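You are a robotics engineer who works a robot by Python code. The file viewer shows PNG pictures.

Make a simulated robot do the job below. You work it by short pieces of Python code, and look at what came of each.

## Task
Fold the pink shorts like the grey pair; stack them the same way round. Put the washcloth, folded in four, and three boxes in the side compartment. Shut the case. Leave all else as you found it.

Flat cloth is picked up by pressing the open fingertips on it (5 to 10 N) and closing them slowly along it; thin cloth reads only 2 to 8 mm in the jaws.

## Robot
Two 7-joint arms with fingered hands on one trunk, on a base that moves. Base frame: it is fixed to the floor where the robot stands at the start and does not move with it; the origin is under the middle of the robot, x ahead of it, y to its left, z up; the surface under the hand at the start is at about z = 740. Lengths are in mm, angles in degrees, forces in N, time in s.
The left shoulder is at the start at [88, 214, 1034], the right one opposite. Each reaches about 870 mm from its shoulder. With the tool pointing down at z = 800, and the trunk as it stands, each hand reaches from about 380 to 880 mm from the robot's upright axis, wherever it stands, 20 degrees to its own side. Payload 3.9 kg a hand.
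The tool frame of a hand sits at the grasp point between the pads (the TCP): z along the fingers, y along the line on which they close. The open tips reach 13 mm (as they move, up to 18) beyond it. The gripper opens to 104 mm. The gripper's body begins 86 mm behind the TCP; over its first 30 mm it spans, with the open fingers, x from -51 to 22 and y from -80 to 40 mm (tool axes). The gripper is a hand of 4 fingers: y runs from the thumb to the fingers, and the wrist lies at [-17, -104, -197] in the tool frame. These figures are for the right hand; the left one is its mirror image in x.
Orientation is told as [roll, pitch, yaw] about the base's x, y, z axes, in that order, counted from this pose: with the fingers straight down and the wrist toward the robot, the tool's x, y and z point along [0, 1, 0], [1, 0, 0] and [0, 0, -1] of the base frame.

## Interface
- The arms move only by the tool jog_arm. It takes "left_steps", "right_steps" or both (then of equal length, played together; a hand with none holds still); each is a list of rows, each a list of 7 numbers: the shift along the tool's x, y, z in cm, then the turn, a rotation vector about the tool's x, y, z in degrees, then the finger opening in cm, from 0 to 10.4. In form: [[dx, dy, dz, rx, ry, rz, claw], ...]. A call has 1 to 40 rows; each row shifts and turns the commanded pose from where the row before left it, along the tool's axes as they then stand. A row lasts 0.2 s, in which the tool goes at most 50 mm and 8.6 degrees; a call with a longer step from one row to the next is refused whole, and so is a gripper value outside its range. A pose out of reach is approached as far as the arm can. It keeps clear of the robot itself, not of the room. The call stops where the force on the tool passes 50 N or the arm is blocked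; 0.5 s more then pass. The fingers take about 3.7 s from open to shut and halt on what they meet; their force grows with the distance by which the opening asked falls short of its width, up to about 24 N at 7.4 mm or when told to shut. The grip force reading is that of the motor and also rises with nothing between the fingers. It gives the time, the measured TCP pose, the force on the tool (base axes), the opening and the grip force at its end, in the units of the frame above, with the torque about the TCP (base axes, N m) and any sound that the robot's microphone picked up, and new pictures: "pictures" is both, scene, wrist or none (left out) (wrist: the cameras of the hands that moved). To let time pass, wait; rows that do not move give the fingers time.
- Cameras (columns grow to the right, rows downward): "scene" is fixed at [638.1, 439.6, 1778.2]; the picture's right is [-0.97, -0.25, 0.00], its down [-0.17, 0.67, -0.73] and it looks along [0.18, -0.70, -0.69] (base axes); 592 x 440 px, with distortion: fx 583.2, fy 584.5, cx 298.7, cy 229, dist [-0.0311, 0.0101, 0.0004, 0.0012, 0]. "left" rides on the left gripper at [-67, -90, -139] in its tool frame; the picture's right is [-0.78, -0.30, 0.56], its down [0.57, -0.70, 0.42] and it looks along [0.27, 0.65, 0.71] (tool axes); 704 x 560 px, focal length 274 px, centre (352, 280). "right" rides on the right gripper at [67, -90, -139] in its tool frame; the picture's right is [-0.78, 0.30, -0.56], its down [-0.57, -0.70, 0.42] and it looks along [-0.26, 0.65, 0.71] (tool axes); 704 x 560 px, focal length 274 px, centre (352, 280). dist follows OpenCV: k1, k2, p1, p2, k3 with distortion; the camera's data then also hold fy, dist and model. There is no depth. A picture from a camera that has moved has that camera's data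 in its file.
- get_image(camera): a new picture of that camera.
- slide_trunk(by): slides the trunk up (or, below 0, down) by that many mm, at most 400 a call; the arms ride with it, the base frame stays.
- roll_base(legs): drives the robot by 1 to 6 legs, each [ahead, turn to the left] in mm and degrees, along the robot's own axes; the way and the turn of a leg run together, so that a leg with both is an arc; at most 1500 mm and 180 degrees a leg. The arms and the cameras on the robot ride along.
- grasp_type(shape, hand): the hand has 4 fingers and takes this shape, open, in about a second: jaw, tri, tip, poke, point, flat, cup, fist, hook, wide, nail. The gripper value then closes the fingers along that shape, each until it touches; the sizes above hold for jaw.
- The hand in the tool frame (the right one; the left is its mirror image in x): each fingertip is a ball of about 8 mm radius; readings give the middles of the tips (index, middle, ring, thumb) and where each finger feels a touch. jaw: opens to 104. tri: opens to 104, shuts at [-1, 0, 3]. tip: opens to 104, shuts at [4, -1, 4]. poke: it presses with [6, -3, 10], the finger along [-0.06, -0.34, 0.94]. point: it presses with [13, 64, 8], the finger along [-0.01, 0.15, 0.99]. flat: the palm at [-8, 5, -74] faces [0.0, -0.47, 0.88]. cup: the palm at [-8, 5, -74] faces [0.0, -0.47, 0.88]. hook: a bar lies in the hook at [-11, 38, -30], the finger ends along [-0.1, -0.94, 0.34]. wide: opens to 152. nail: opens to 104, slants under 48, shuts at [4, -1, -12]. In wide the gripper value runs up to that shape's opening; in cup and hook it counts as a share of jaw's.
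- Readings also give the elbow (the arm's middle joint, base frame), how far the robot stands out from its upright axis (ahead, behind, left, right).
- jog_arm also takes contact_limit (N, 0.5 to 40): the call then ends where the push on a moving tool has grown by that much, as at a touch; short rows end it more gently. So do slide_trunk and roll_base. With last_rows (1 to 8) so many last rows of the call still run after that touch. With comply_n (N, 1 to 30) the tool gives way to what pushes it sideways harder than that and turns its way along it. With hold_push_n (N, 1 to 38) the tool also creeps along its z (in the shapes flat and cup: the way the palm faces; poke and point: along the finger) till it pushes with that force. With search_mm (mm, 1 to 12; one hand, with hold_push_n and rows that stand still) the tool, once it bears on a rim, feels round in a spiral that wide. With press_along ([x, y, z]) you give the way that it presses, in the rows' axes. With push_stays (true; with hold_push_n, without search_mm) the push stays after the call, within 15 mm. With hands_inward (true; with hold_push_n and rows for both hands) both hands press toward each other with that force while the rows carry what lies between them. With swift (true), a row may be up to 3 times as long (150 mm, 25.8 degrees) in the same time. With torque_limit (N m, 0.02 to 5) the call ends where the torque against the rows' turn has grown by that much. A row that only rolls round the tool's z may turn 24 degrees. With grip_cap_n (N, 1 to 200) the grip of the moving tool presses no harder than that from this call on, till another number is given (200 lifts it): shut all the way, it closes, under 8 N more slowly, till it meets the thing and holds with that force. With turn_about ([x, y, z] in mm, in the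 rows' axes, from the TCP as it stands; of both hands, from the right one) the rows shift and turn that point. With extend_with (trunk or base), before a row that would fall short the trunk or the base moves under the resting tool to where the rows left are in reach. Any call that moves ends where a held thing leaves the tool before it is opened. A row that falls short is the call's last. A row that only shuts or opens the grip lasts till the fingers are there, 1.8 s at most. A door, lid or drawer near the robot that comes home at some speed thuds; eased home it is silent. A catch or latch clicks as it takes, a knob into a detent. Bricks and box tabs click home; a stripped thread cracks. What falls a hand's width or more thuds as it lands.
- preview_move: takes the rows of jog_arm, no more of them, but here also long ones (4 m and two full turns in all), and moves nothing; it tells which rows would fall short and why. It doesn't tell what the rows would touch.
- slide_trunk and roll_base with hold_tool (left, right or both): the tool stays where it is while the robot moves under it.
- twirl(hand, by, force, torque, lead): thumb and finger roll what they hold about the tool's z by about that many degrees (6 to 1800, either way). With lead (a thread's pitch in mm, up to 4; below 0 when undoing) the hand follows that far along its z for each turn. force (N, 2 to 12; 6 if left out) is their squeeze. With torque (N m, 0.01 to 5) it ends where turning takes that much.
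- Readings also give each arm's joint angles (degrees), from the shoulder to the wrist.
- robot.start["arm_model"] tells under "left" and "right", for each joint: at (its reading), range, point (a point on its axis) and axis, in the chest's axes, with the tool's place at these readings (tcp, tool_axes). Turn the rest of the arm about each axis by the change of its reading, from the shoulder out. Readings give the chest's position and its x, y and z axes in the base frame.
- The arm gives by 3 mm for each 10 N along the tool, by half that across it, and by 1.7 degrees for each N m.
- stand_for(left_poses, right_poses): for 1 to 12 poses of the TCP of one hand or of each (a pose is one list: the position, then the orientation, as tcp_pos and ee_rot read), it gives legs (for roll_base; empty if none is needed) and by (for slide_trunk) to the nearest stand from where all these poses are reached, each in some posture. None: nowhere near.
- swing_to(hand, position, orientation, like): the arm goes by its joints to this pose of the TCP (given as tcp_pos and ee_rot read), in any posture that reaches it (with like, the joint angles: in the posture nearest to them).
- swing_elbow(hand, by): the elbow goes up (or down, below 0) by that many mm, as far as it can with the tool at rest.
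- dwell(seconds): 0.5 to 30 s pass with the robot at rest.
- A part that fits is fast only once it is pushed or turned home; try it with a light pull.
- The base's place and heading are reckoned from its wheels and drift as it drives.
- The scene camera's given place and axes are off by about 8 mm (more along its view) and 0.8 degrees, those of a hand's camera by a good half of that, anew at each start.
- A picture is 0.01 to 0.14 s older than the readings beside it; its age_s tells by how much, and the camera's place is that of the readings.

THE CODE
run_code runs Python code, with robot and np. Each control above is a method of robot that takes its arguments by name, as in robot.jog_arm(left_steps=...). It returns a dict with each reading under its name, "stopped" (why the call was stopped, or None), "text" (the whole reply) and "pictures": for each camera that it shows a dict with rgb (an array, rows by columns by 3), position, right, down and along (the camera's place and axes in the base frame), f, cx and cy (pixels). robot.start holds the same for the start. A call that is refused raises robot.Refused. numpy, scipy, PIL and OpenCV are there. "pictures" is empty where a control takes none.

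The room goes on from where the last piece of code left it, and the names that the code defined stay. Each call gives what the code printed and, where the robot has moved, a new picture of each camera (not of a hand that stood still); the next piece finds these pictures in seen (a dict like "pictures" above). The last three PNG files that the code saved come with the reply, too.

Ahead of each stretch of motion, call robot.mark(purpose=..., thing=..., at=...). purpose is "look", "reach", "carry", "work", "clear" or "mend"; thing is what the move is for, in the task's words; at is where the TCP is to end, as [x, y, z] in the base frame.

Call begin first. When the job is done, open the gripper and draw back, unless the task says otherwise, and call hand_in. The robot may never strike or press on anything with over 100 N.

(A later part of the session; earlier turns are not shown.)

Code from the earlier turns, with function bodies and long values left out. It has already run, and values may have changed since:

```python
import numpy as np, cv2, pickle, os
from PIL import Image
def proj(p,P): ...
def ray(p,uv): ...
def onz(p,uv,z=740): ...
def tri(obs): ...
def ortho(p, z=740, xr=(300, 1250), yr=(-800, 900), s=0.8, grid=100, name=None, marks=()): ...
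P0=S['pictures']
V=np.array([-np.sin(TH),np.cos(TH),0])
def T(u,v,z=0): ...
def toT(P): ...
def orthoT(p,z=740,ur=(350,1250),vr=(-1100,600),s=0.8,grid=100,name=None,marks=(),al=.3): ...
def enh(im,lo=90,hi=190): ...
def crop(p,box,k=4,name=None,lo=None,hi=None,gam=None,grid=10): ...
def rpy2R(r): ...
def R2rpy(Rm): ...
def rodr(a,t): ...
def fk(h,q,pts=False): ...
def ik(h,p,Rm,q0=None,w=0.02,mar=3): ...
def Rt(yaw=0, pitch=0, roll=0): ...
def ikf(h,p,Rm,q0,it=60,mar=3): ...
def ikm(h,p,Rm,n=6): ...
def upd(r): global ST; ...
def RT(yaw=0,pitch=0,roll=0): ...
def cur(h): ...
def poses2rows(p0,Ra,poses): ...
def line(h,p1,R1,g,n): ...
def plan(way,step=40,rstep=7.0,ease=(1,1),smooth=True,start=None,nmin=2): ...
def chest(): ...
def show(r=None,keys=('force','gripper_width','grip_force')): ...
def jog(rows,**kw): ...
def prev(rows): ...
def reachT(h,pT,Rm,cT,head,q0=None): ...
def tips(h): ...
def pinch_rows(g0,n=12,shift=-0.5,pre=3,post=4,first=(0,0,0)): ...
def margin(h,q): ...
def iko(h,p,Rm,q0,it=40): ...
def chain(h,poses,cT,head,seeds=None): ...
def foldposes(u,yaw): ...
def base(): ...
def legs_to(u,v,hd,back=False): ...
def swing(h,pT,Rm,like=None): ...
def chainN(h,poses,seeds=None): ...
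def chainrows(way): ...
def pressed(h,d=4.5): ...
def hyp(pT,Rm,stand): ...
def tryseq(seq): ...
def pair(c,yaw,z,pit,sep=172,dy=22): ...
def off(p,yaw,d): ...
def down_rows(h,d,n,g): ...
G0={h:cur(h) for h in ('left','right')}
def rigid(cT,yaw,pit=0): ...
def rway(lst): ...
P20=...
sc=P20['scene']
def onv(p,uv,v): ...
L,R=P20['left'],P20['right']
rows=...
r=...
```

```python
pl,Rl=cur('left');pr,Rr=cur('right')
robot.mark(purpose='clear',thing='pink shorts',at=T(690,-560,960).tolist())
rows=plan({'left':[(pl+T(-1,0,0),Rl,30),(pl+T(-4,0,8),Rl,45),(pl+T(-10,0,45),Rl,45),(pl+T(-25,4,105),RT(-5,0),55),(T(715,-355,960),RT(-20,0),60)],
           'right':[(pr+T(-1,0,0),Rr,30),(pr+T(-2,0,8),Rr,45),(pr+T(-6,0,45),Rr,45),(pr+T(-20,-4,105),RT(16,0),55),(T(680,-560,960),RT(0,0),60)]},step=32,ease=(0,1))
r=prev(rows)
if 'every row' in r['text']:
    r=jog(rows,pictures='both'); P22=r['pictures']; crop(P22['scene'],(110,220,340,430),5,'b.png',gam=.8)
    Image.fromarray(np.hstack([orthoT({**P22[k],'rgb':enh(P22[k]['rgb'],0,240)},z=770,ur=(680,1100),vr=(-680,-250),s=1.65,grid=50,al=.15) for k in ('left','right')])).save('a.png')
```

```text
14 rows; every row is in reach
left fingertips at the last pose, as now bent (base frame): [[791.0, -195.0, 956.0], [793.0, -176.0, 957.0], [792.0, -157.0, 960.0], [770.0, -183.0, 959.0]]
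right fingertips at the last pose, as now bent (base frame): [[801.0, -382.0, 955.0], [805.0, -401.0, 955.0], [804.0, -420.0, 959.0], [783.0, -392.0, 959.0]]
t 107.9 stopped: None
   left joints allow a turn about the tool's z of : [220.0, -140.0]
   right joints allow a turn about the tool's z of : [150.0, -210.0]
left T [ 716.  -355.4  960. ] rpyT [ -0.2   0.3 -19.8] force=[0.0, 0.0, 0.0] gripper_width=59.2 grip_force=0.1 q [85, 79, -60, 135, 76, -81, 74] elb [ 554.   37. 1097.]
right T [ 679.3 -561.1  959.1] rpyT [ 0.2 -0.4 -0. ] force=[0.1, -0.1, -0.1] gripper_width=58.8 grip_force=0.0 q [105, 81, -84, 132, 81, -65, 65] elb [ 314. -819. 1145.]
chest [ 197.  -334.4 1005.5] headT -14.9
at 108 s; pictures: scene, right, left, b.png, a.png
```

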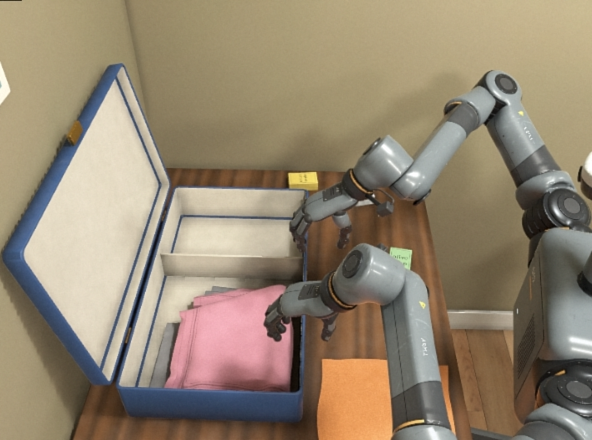

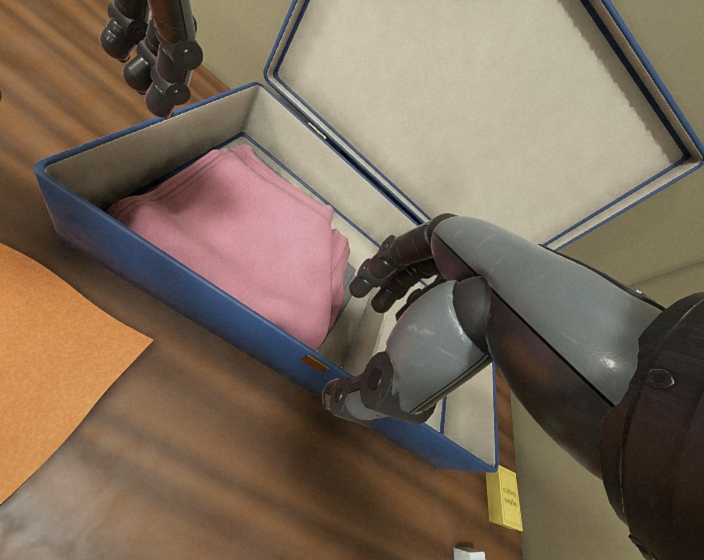

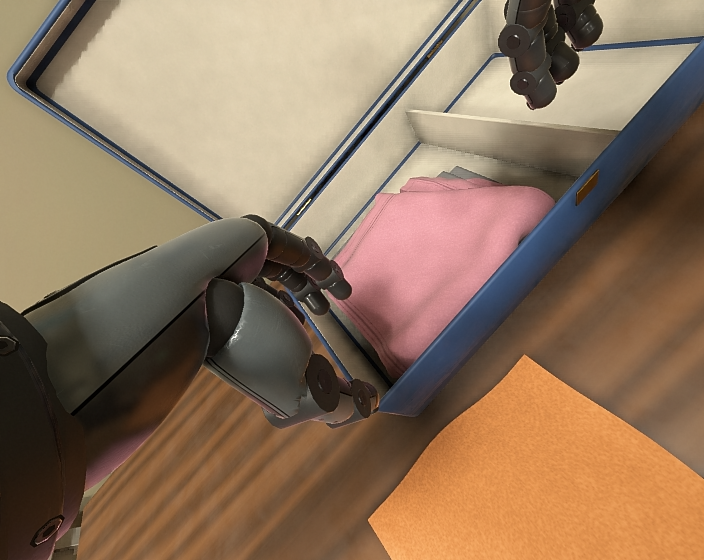

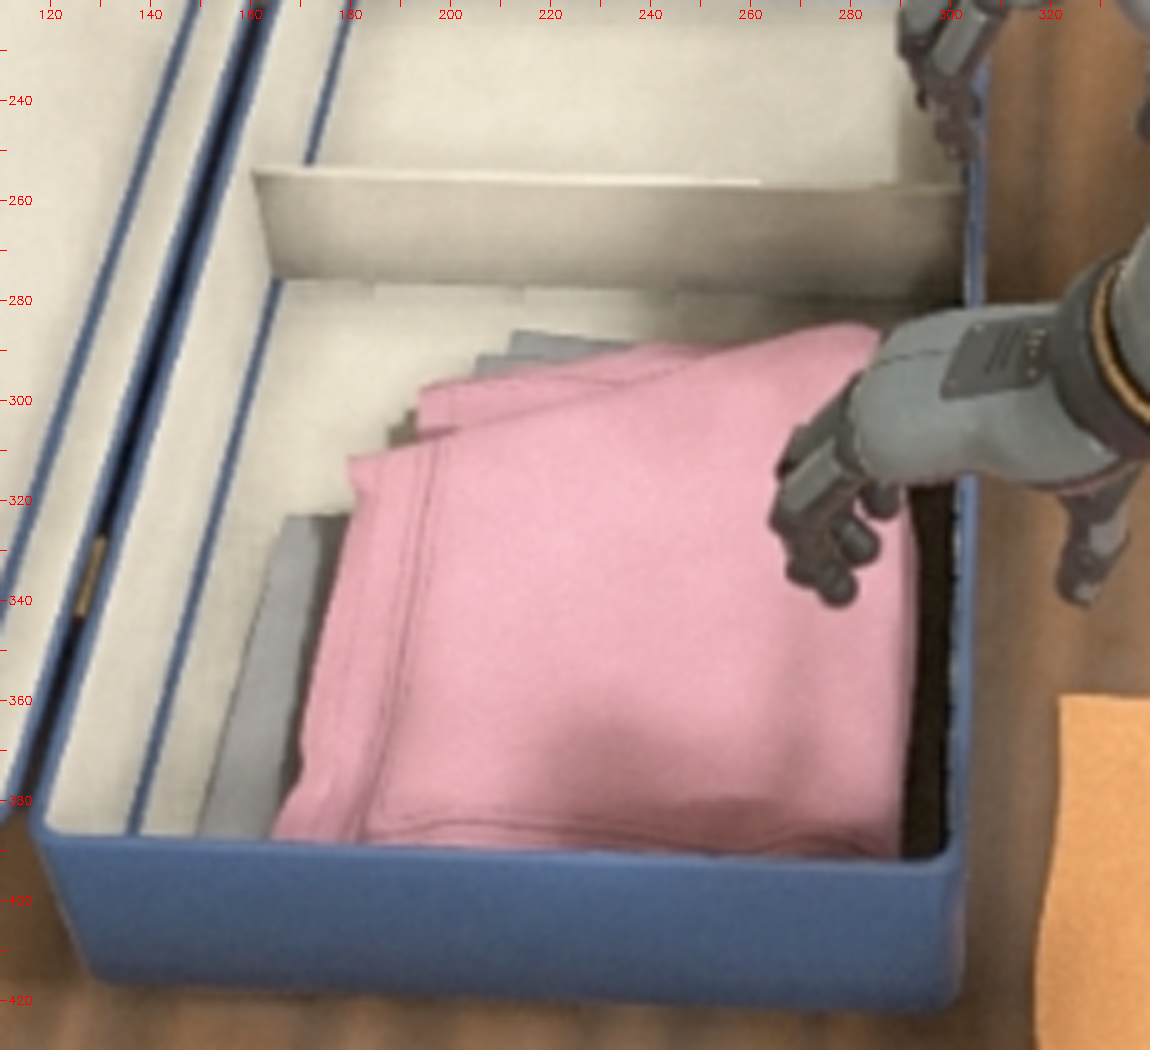

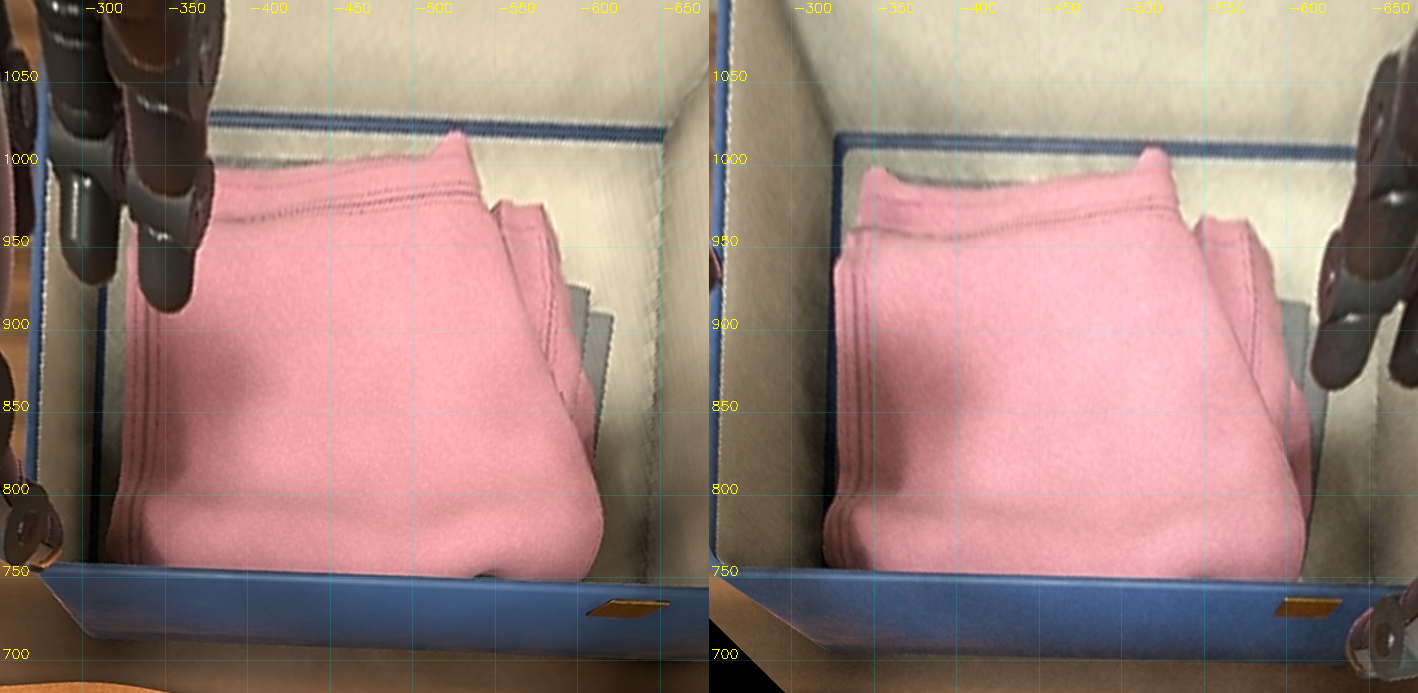

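```python
robot.mark(purpose='reach',thing='washcloth',at=T(550,-410,760).tolist())
r=upd(robot.roll_base(legs=[[-165,13]])); show(r)
P23={k:robot.get_image(camera=k)['pictures'][k] for k in ('left','right','scene')}
Image.fromarray(np.hstack([orthoT(P23[k],z=738,ur=(370,760),vr=(-500,-130),s=1.8,grid=50,al=.15) for k in ('left','right')])).save('a.png')
Image.fromarray(np.hstack([orthoT(P0[k],z=738,ur=(370,760),vr=(-480,-110),s=1.8,grid=50,al=.15) for k in ('left','right')])).save('b.png')
```

```text
t 109.7 stopped: None
left T [ 541.1 -212.3  960.5] rpyT [-0.2  0.2 -6.7] force=[-0.1, -0.3, 0.2] gripper_width=59.2 grip_force=0.1 q [85, 79, -60, 135, 76, -81, 74] elb [ 295.  132. 1097.]
right T [ 551.8 -420.5  960.3] rpyT [ 0.1 -0.3 13.2] force=[-0.3, 0.2, 0.3] gripper_width=58.8 grip_force=0.1 q [107, 81, -85, 132, 81, -64, 65] elb [ 256. -753. 1149.]
chest [  30.8 -309.8 1005.9] headT -1.7
at 110 s; pictures: scene, right, left, a.png, b.png
```

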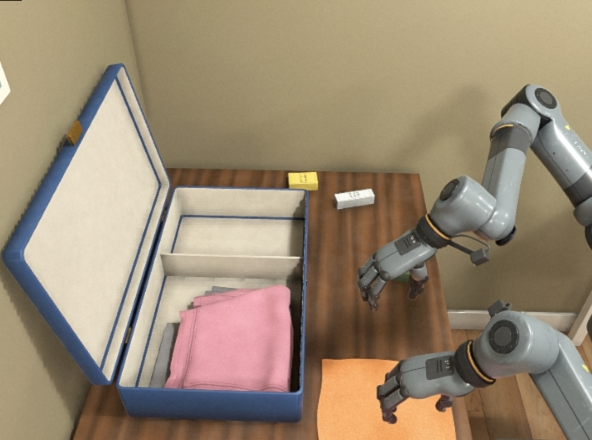

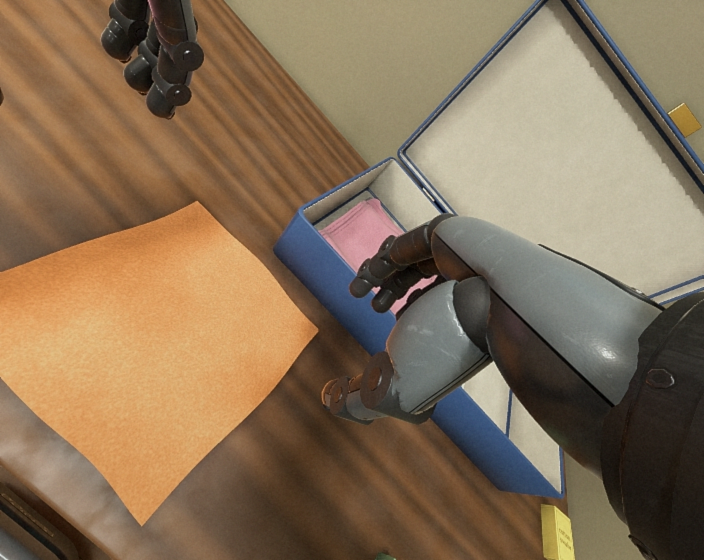

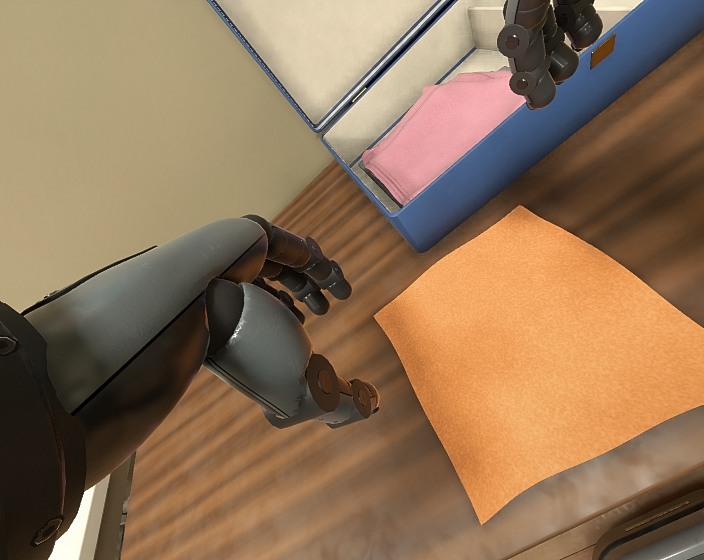

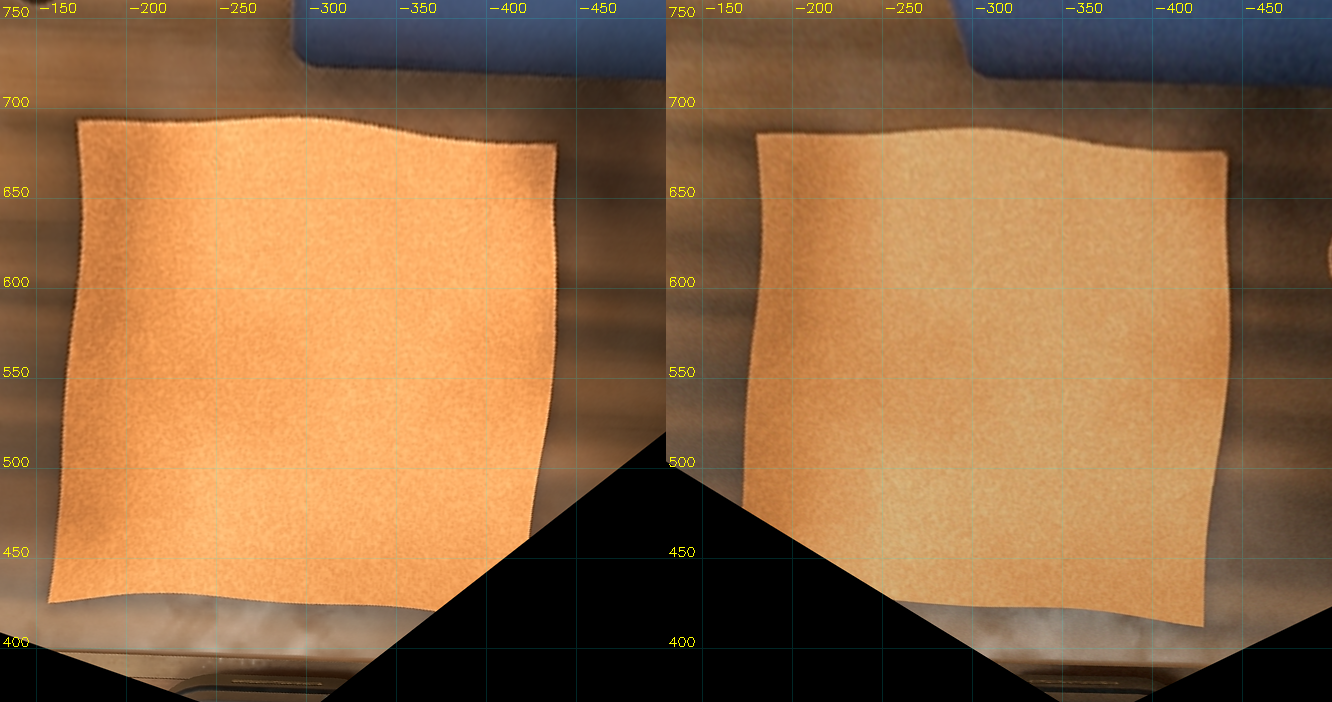

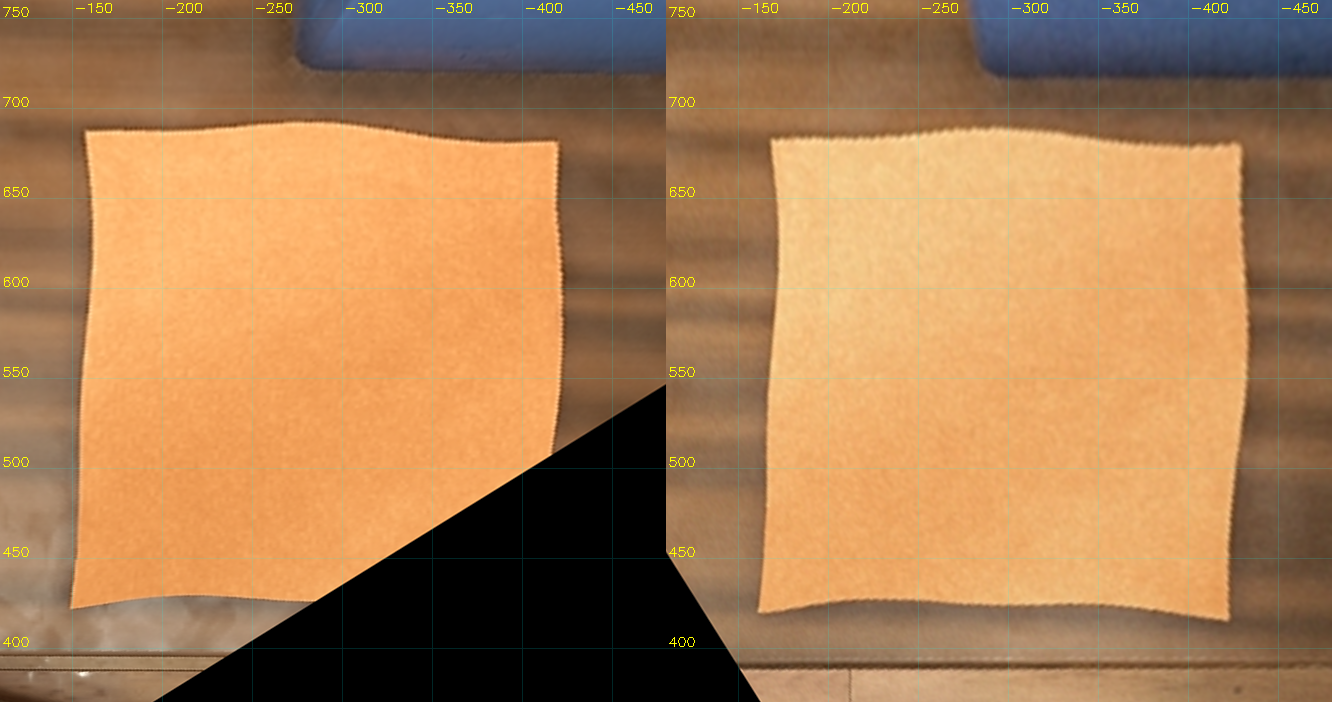

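```python
WY=-2.7; WC=np.array([554.,-302.])
wl=off(WC,WY+90,95); wr=off(WC,WY-90,95)
rows=plan({'left':[(T(*wl,764),RT(WY-3),52)],'right':[(T(*wr,762),RT(WY+3),52)]},step=40)
A={h:plan.poses[h][-1:] for h in ('left','right')}
for h,w,y in (('left',wl,WY-3),('right',wr,WY+3)):
    A[h]+=[(T(*w,748),RT(y),0),(T(*off(w,WY,30),850),RT(y),0),(T(*off(w,WY,100),880),RT(y,15),0),(T(*off(w,WY,40),820),RT(y,15),0),(T(*off(w,WY,-45),765),RT(y,5),0)]
r=prev(chainrows(A))
if 'every row' in r['text']:
    r=jog(rows,pictures='wrist'); P24=r['pictures']
    Image.fromarray(np.hstack([orthoT(P24[k],z=738,ur=(400,760),vr=(-500,-130),s=1.8,grid=50,al=.15,marks=np.vstack([tips('left'),tips('right')])) for k in ('left','right')])).save('a.png')
```

```text
6 rows; every row is in reach
left fingertips at the last pose, as now bent (base frame): [[585.0, -89.0, 763.0], [583.0, -68.0, 763.0], [579.0, -47.0, 767.0], [510.0, -89.0, 758.0]]
right fingertips at the last pose, as now bent (base frame): [[615.0, -253.0, 763.0], [620.0, -273.0, 763.0], [625.0, -295.0, 766.0], [544.0, -280.0, 758.0]]
t 111.6 stopped: None
   left joints allow a turn about the tool's z of : [240.0, -50.0]
   right joints allow a turn about the tool's z of : [60.0, -50.0]
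left T [ 558.7 -206.7  763.3] rpyT [ 0.   0.  -5.6] force=[-0.2, -0.2, 0.1] gripper_width=51.7 grip_force=0.1 q [64, 72, -77, 133, 39, -69, 84] elb [ 307.  134. 1007.]
right T [ 549.9 -396.4  761.1] rpyT [-0.1  0.2  0.6] force=[-0.1, 0.0, 0.2] gripper_width=52.5 grip_force=0.1 q [88, 65, -100, 131, 42, -65, 99] elb [ 327. -725. 1069.]
chest [  31.7 -310.  1005.6] headT -1.7
at 112 s; pictures: scene, right, left, a.png
```

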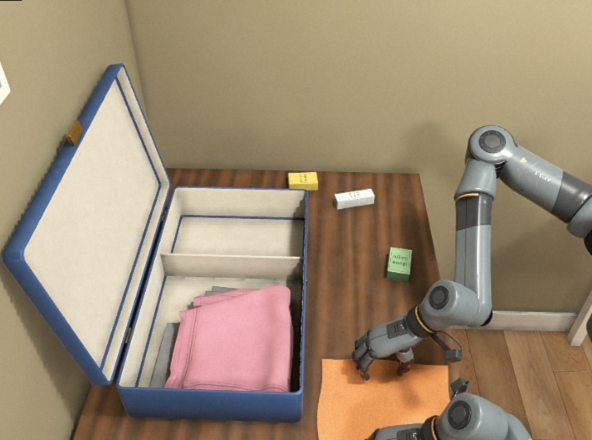

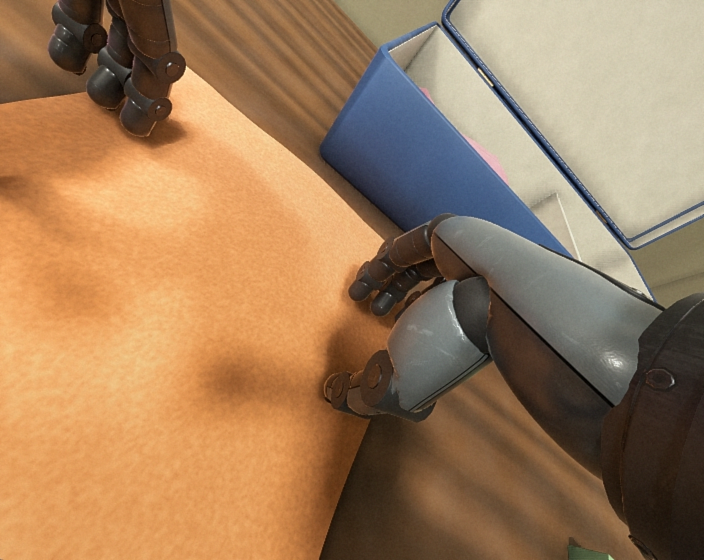

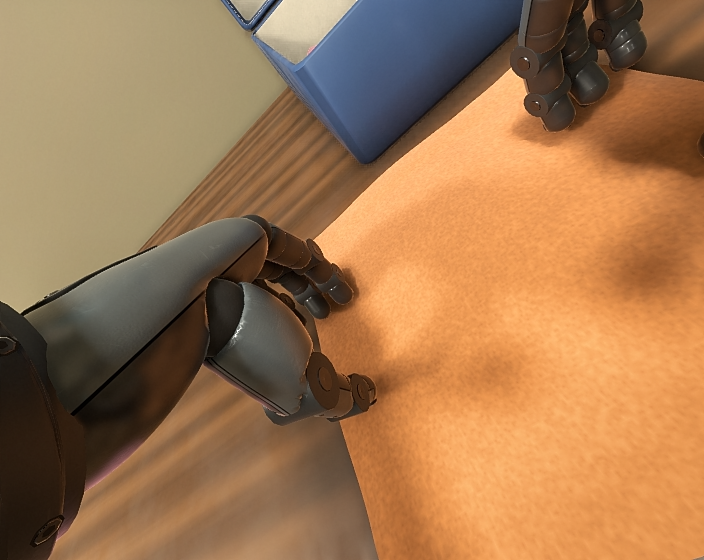

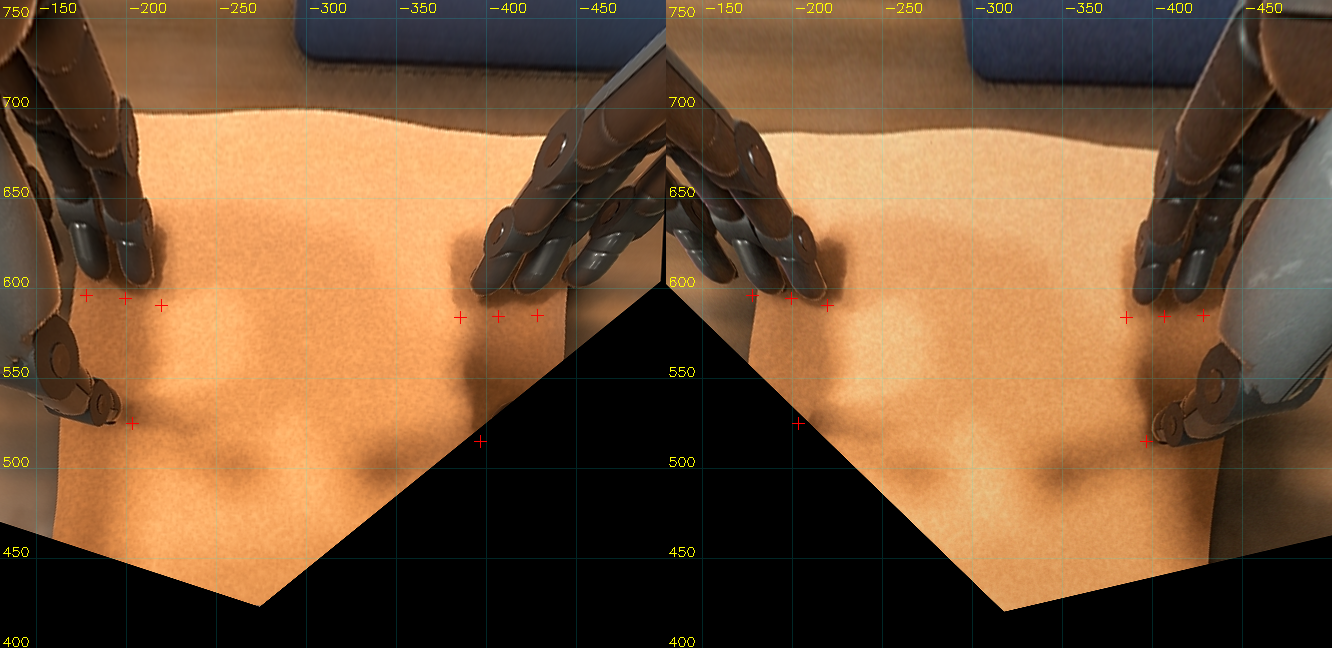

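```python
robot.mark(purpose='work',thing='washcloth',at=T(550,-396,748).tolist())
rows={'left_steps':[[0,.3,.6,0,0,0,5.2],[0,0,.4,0,0,0,5.2]]+pinch_rows(52,n=12,shift=0,pre=2),'right_steps':[[0,-.1,.6,0,0,0,5.2],[0,0,.4,0,0,0,5.2]]+pinch_rows(52,n=12,shift=0,pre=2)}
r=jog(rows,hold_push_n=7,pictures='both'); P25=r['pictures']; print(tips('left').round(0),tips('right').round(0))
```

```text
t 118.8 stopped: None
   left_mean force : [0.8, -0.77, 7.18]
   right_mean force : [0.61, 1.31, 7.03]
   left joints allow a turn about the tool's z of : [240.0, -50.0]
   right joints allow a turn about the tool's z of : [60.0, -50.0]
left T [ 562.5 -208.3  753.6] rpyT [-0.2 -0.6 -5.8] force=[1.6, -1.4, 7.8] gripper_width=5.6 grip_force=23.7 q [63, 71, -78, 132, 37, -68, 84] elb [ 309.  133. 1000.]
right T [ 549.2 -395.2  750.1] rpyT [ 0.1 -0.4  0.5] force=[1.1, 3.3, 6.9] gripper_width=6.6 grip_force=23.9 q [86, 64, -100, 130, 39, -65, 100] elb [ 329. -724. 1060.]
chest [  30.8 -309.9 1005.6] headT -1.7
[[ 571. -217.  751.]
 [ 572. -199.  751.]
 [ 571. -180.  753.]
 [ 558. -208.  753.]] [[ 560. -387.  747.]
 [ 562. -406.  746.]
 [ 556. -425.  750.]
 [ 543. -393.  748.]]
at 119 s; pictures: scene, right, left
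```

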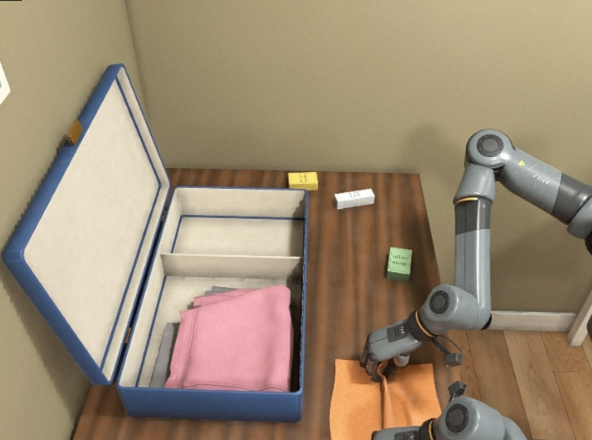

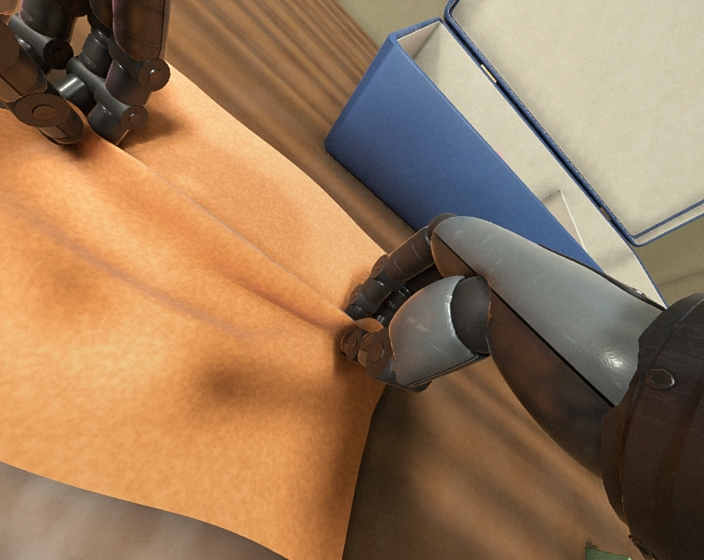

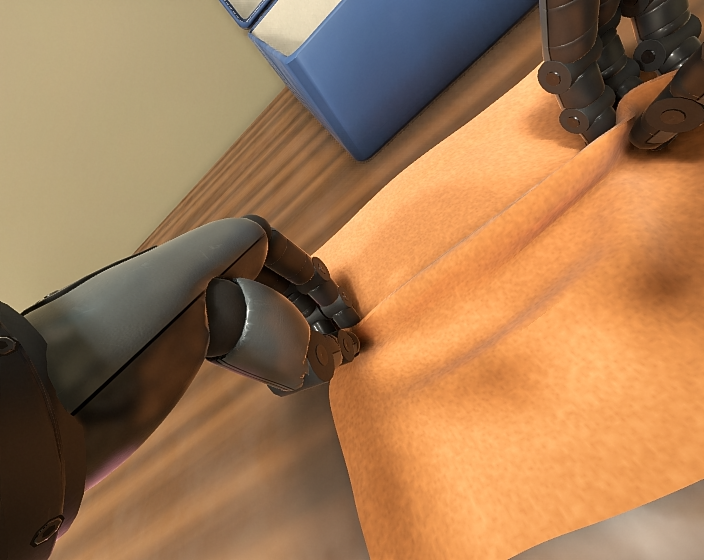

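```python
Image.fromarray(np.hstack([crop(P25['left'],(280,280,440,420),4.4,gam=.7),crop(P25['right'],(20,70,180,210),4.4,gam=.7)])).save('a.png')
Image.fromarray(np.hstack([orthoT(P25[k],z=740,ur=(400,760),vr=(-500,-130),s=1.8,grid=50,al=.15) for k in ('left','right')])).save('b.png')
crop(P25['scene'],(310,330,470,440),6,'c.png');
```

```text
at 119 s; pictures: a.png, b.png, c.png
```

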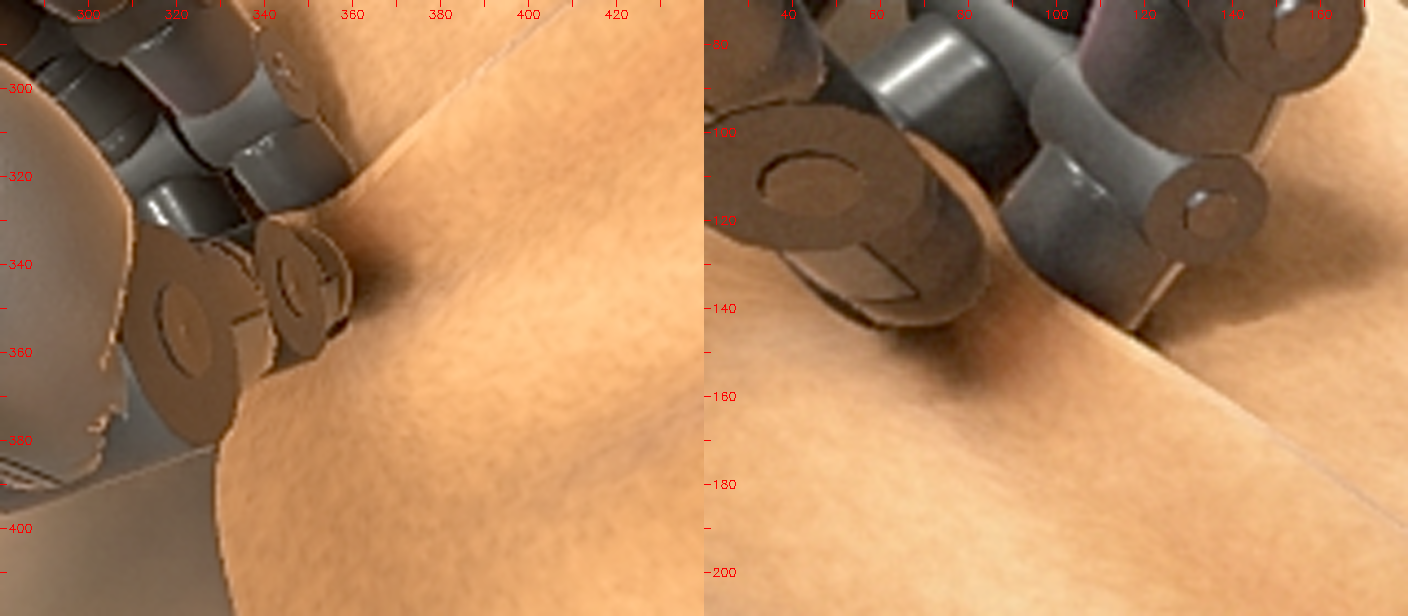

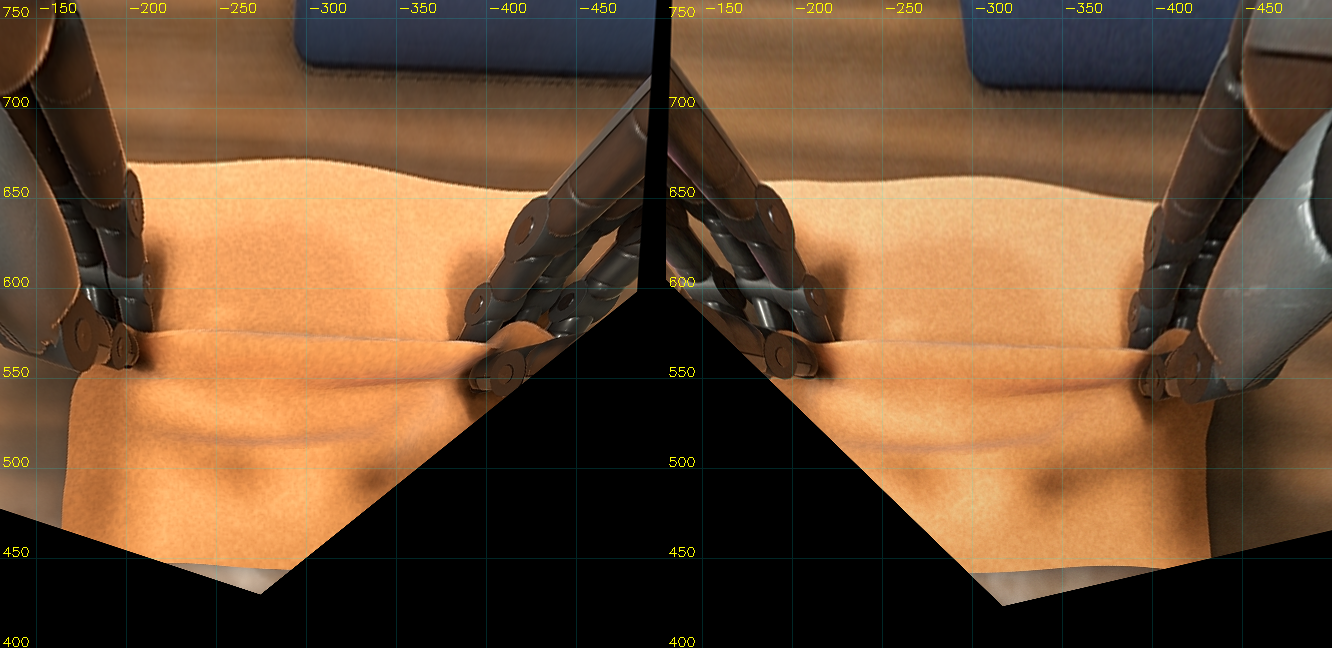

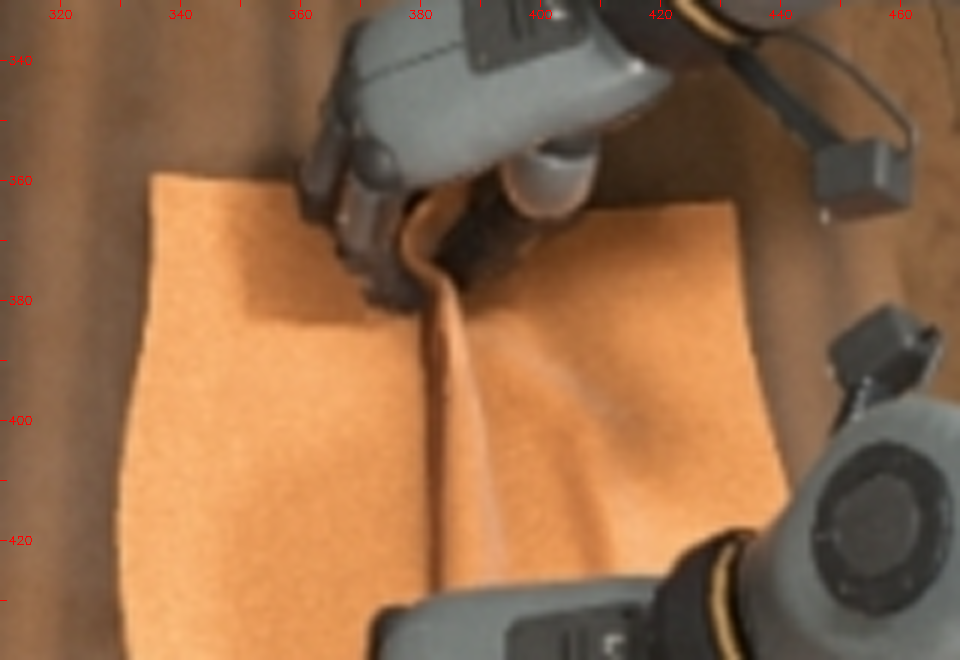

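```python
wl=toT(cur('left')[0])[:2]; wr=toT(cur('right')[0])[:2]
def wway(lst,g=0):
    return {'left':[(T(*off(wl,WY,d),z+2),RT(WY-3,p),g) for d,z,p in lst],'right':[(T(*off(wr,WY,d),z-1),RT(WY+3,p),g) for d,z,p in lst]}
rows=plan(wway([(2,800,0),(25,860,4),(92,885,12)]),step=24,start={h:pressed(h) for h in G0})
robot.mark(purpose='work',thing='washcloth',at=T(505,-393,765).tolist())
r=jog(rows,pictures='both'); P26=r['pictures']; crop(P26['scene'],(270,290,470,440),5,'c.png');
```

```text
t 121.9 stopped: None
   left joints allow a turn about the tool's z of : [220.0, -50.0]
   right joints allow a turn about the tool's z of : [60.0, -230.0]
left T [ 655.2 -212.2  886.1] rpyT [  0.1 -11.1  -5.7] force=[-0.1, -1.9, -0.6] gripper_width=3.9 grip_force=24.4 q [74, 69, -70, 122, 46, -68, 75] elb [ 329.  115. 1040.]
right T [ 642.3 -401.6  882.8] rpyT [ -0.1 -11.2   0.2] force=[-0.2, 1.3, -0.3] gripper_width=6.1 grip_force=24.4 q [95, 66, -92, 122, 48, -64, 90] elb [ 324. -718. 1103.]
chest [  31.9 -310.  1006.4] headT -1.7
at 123 s; pictures: scene, right, left, c.png
```

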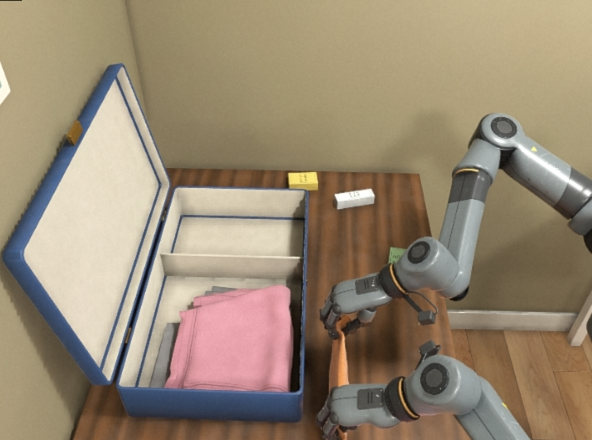

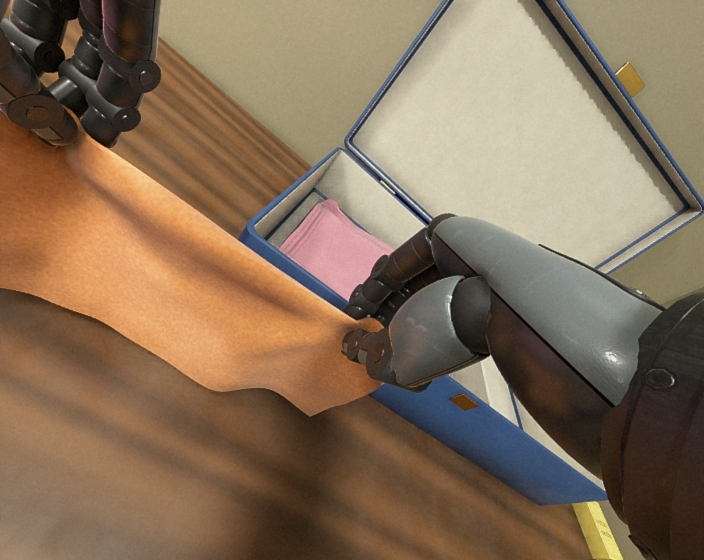

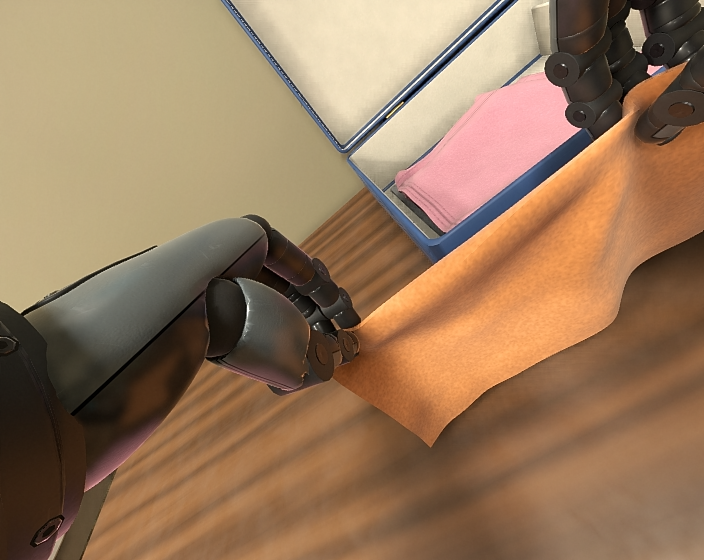

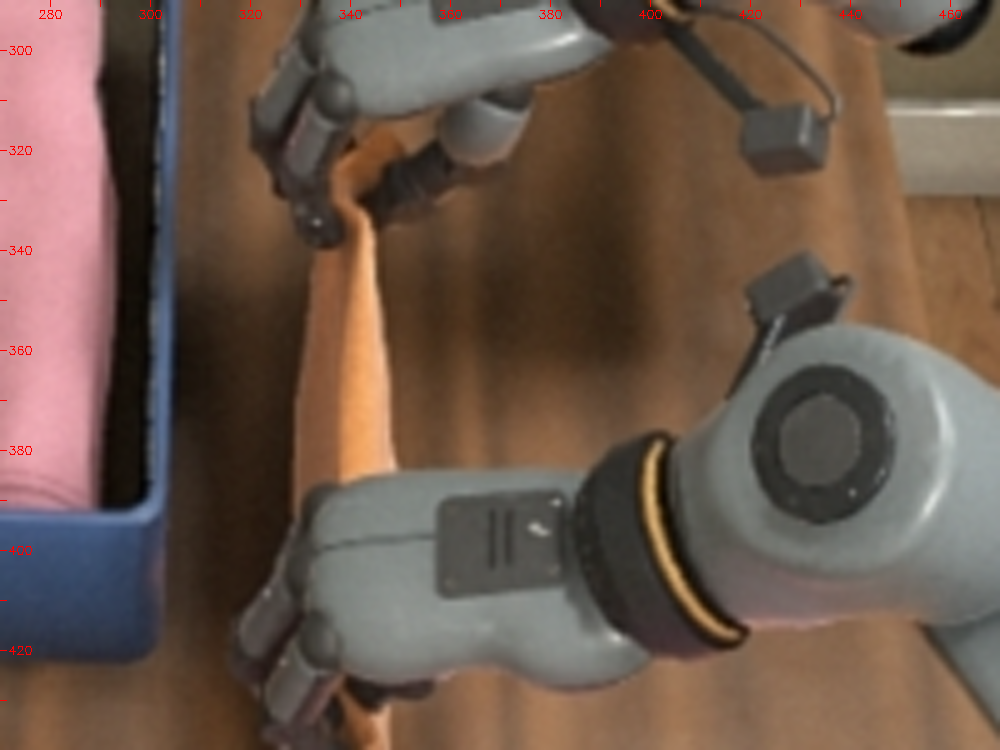

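```python
rows=plan(wway([(62,864,14),(12,828,13),(-28,790,9),(-50,762,6)]),step=22)
r=prev(rows)
if 'every row' in r['text']:
    r=jog(rows,pictures='both'); P27=r['pictures']; crop(P27['scene'],(290,320,490,440),5,'c.png')
    Image.fromarray(np.hstack([orthoT(P27[k],z=743,ur=(440,760),vr=(-500,-130),s=1.8,grid=50,al=.15) for k in ('left','right')])).save('b.png')
```

```text
11 rows; every row is in reach
left fingertips at the last pose, as now bent (base frame): [[557.0, -92.0, 761.0], [554.0, -73.0, 762.0], [546.0, -55.0, 763.0], [541.0, -87.0, 762.0]]
right fingertips at the last pose, as now bent (base frame): [[584.0, -260.0, 758.0], [589.0, -278.0, 758.0], [588.0, -298.0, 761.0], [569.0, -270.0, 759.0]]
t 125.6 stopped: None
   left joints allow a turn about the tool's z of : [250.0, -60.0]
   right joints allow a turn about the tool's z of : [70.0, -70.0]
left T [ 512.5 -205.9  764.1] rpyT [ 0.1 -6.3 -5.6] force=[-0.2, -0.6, 0.4] gripper_width=3.7 grip_force=23.9 q [58, 76, -79, 144, 24, -72, 92] elb [282. 151. 999.]
right T [ 499.3 -392.6  760.7] rpyT [ 0.2 -6.2  0.3] force=[-0.1, 0.2, 0.0] gripper_width=6.0 grip_force=24.4 q [84, 67, -103, 142, 27, -74, 109] elb [ 316. -738. 1055.]
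chest [  31.7 -309.8 1005.9] headT -1.7
at 126 s; pictures: scene, right, left, c.png, b.png
```

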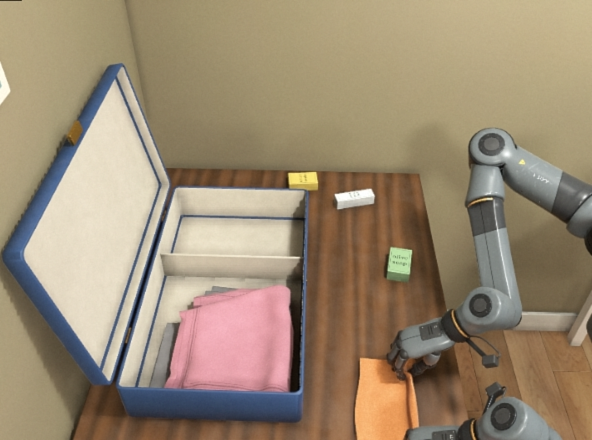

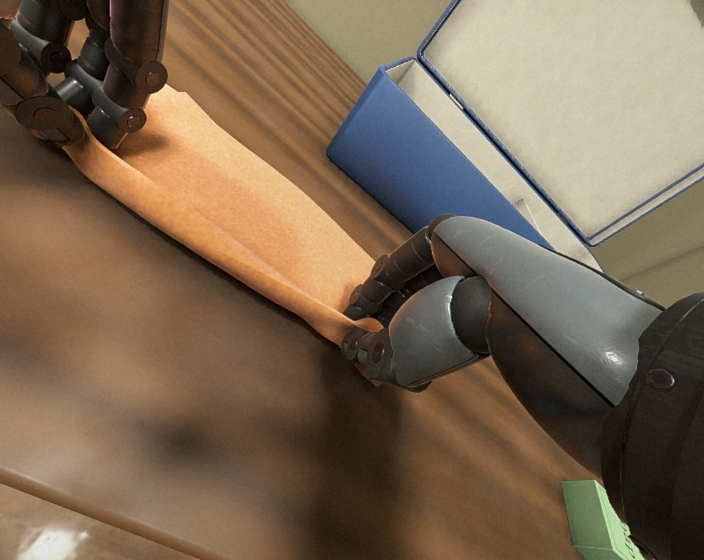

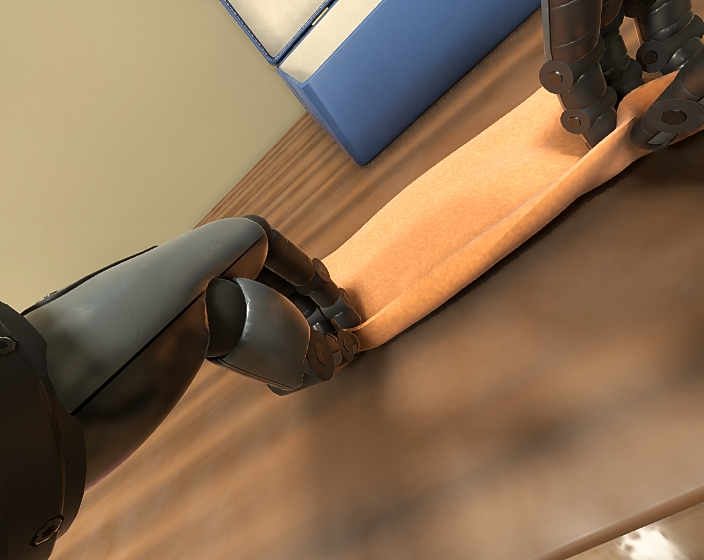

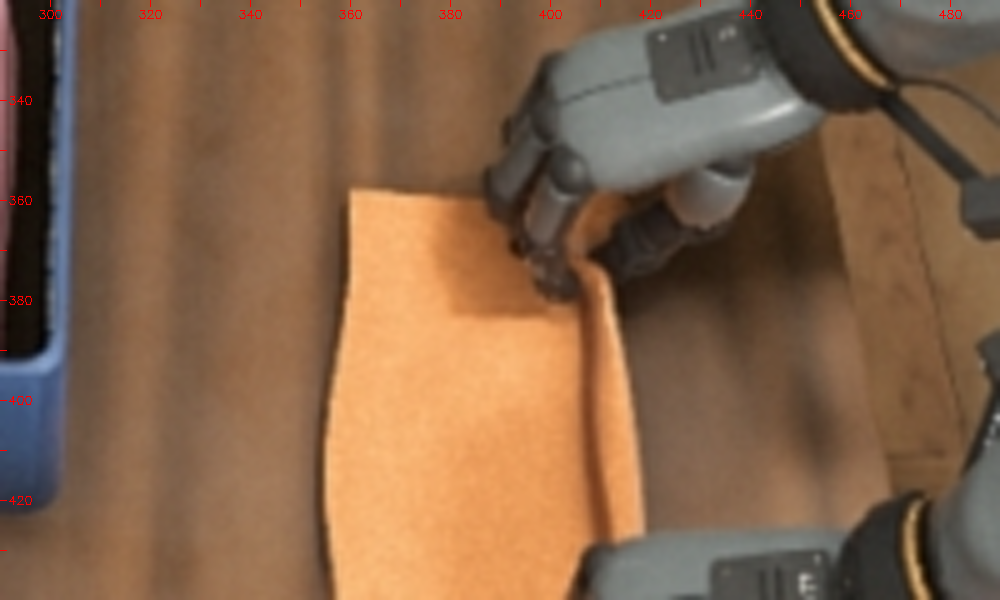

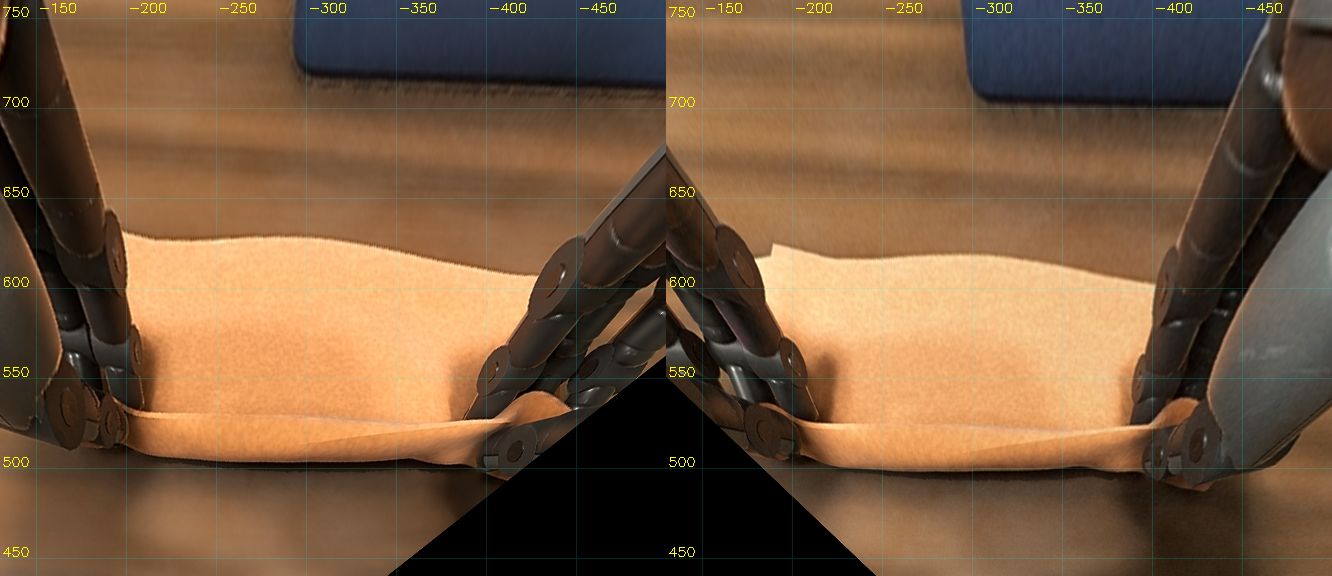

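```python
sc=P0['scene']
ims=[robot.get_image(camera='scene')['pictures']['scene']['rgb'].astype(float) for i in range(2)]+[P0['scene']['rgb'].astype(float),P27['scene']['rgb'].astype(float),P25['scene']['rgb'].astype(float)]
SA={**sc,'rgb':np.mean(ims,0).astype(np.uint8)}
crop(SA,(280,165,385,215),12,'a.png',grid=5)
crop(SA,(375,240,425,290),12,'b.png',grid=5);
```

```text
at 126 s; pictures: a.png, b.png
```

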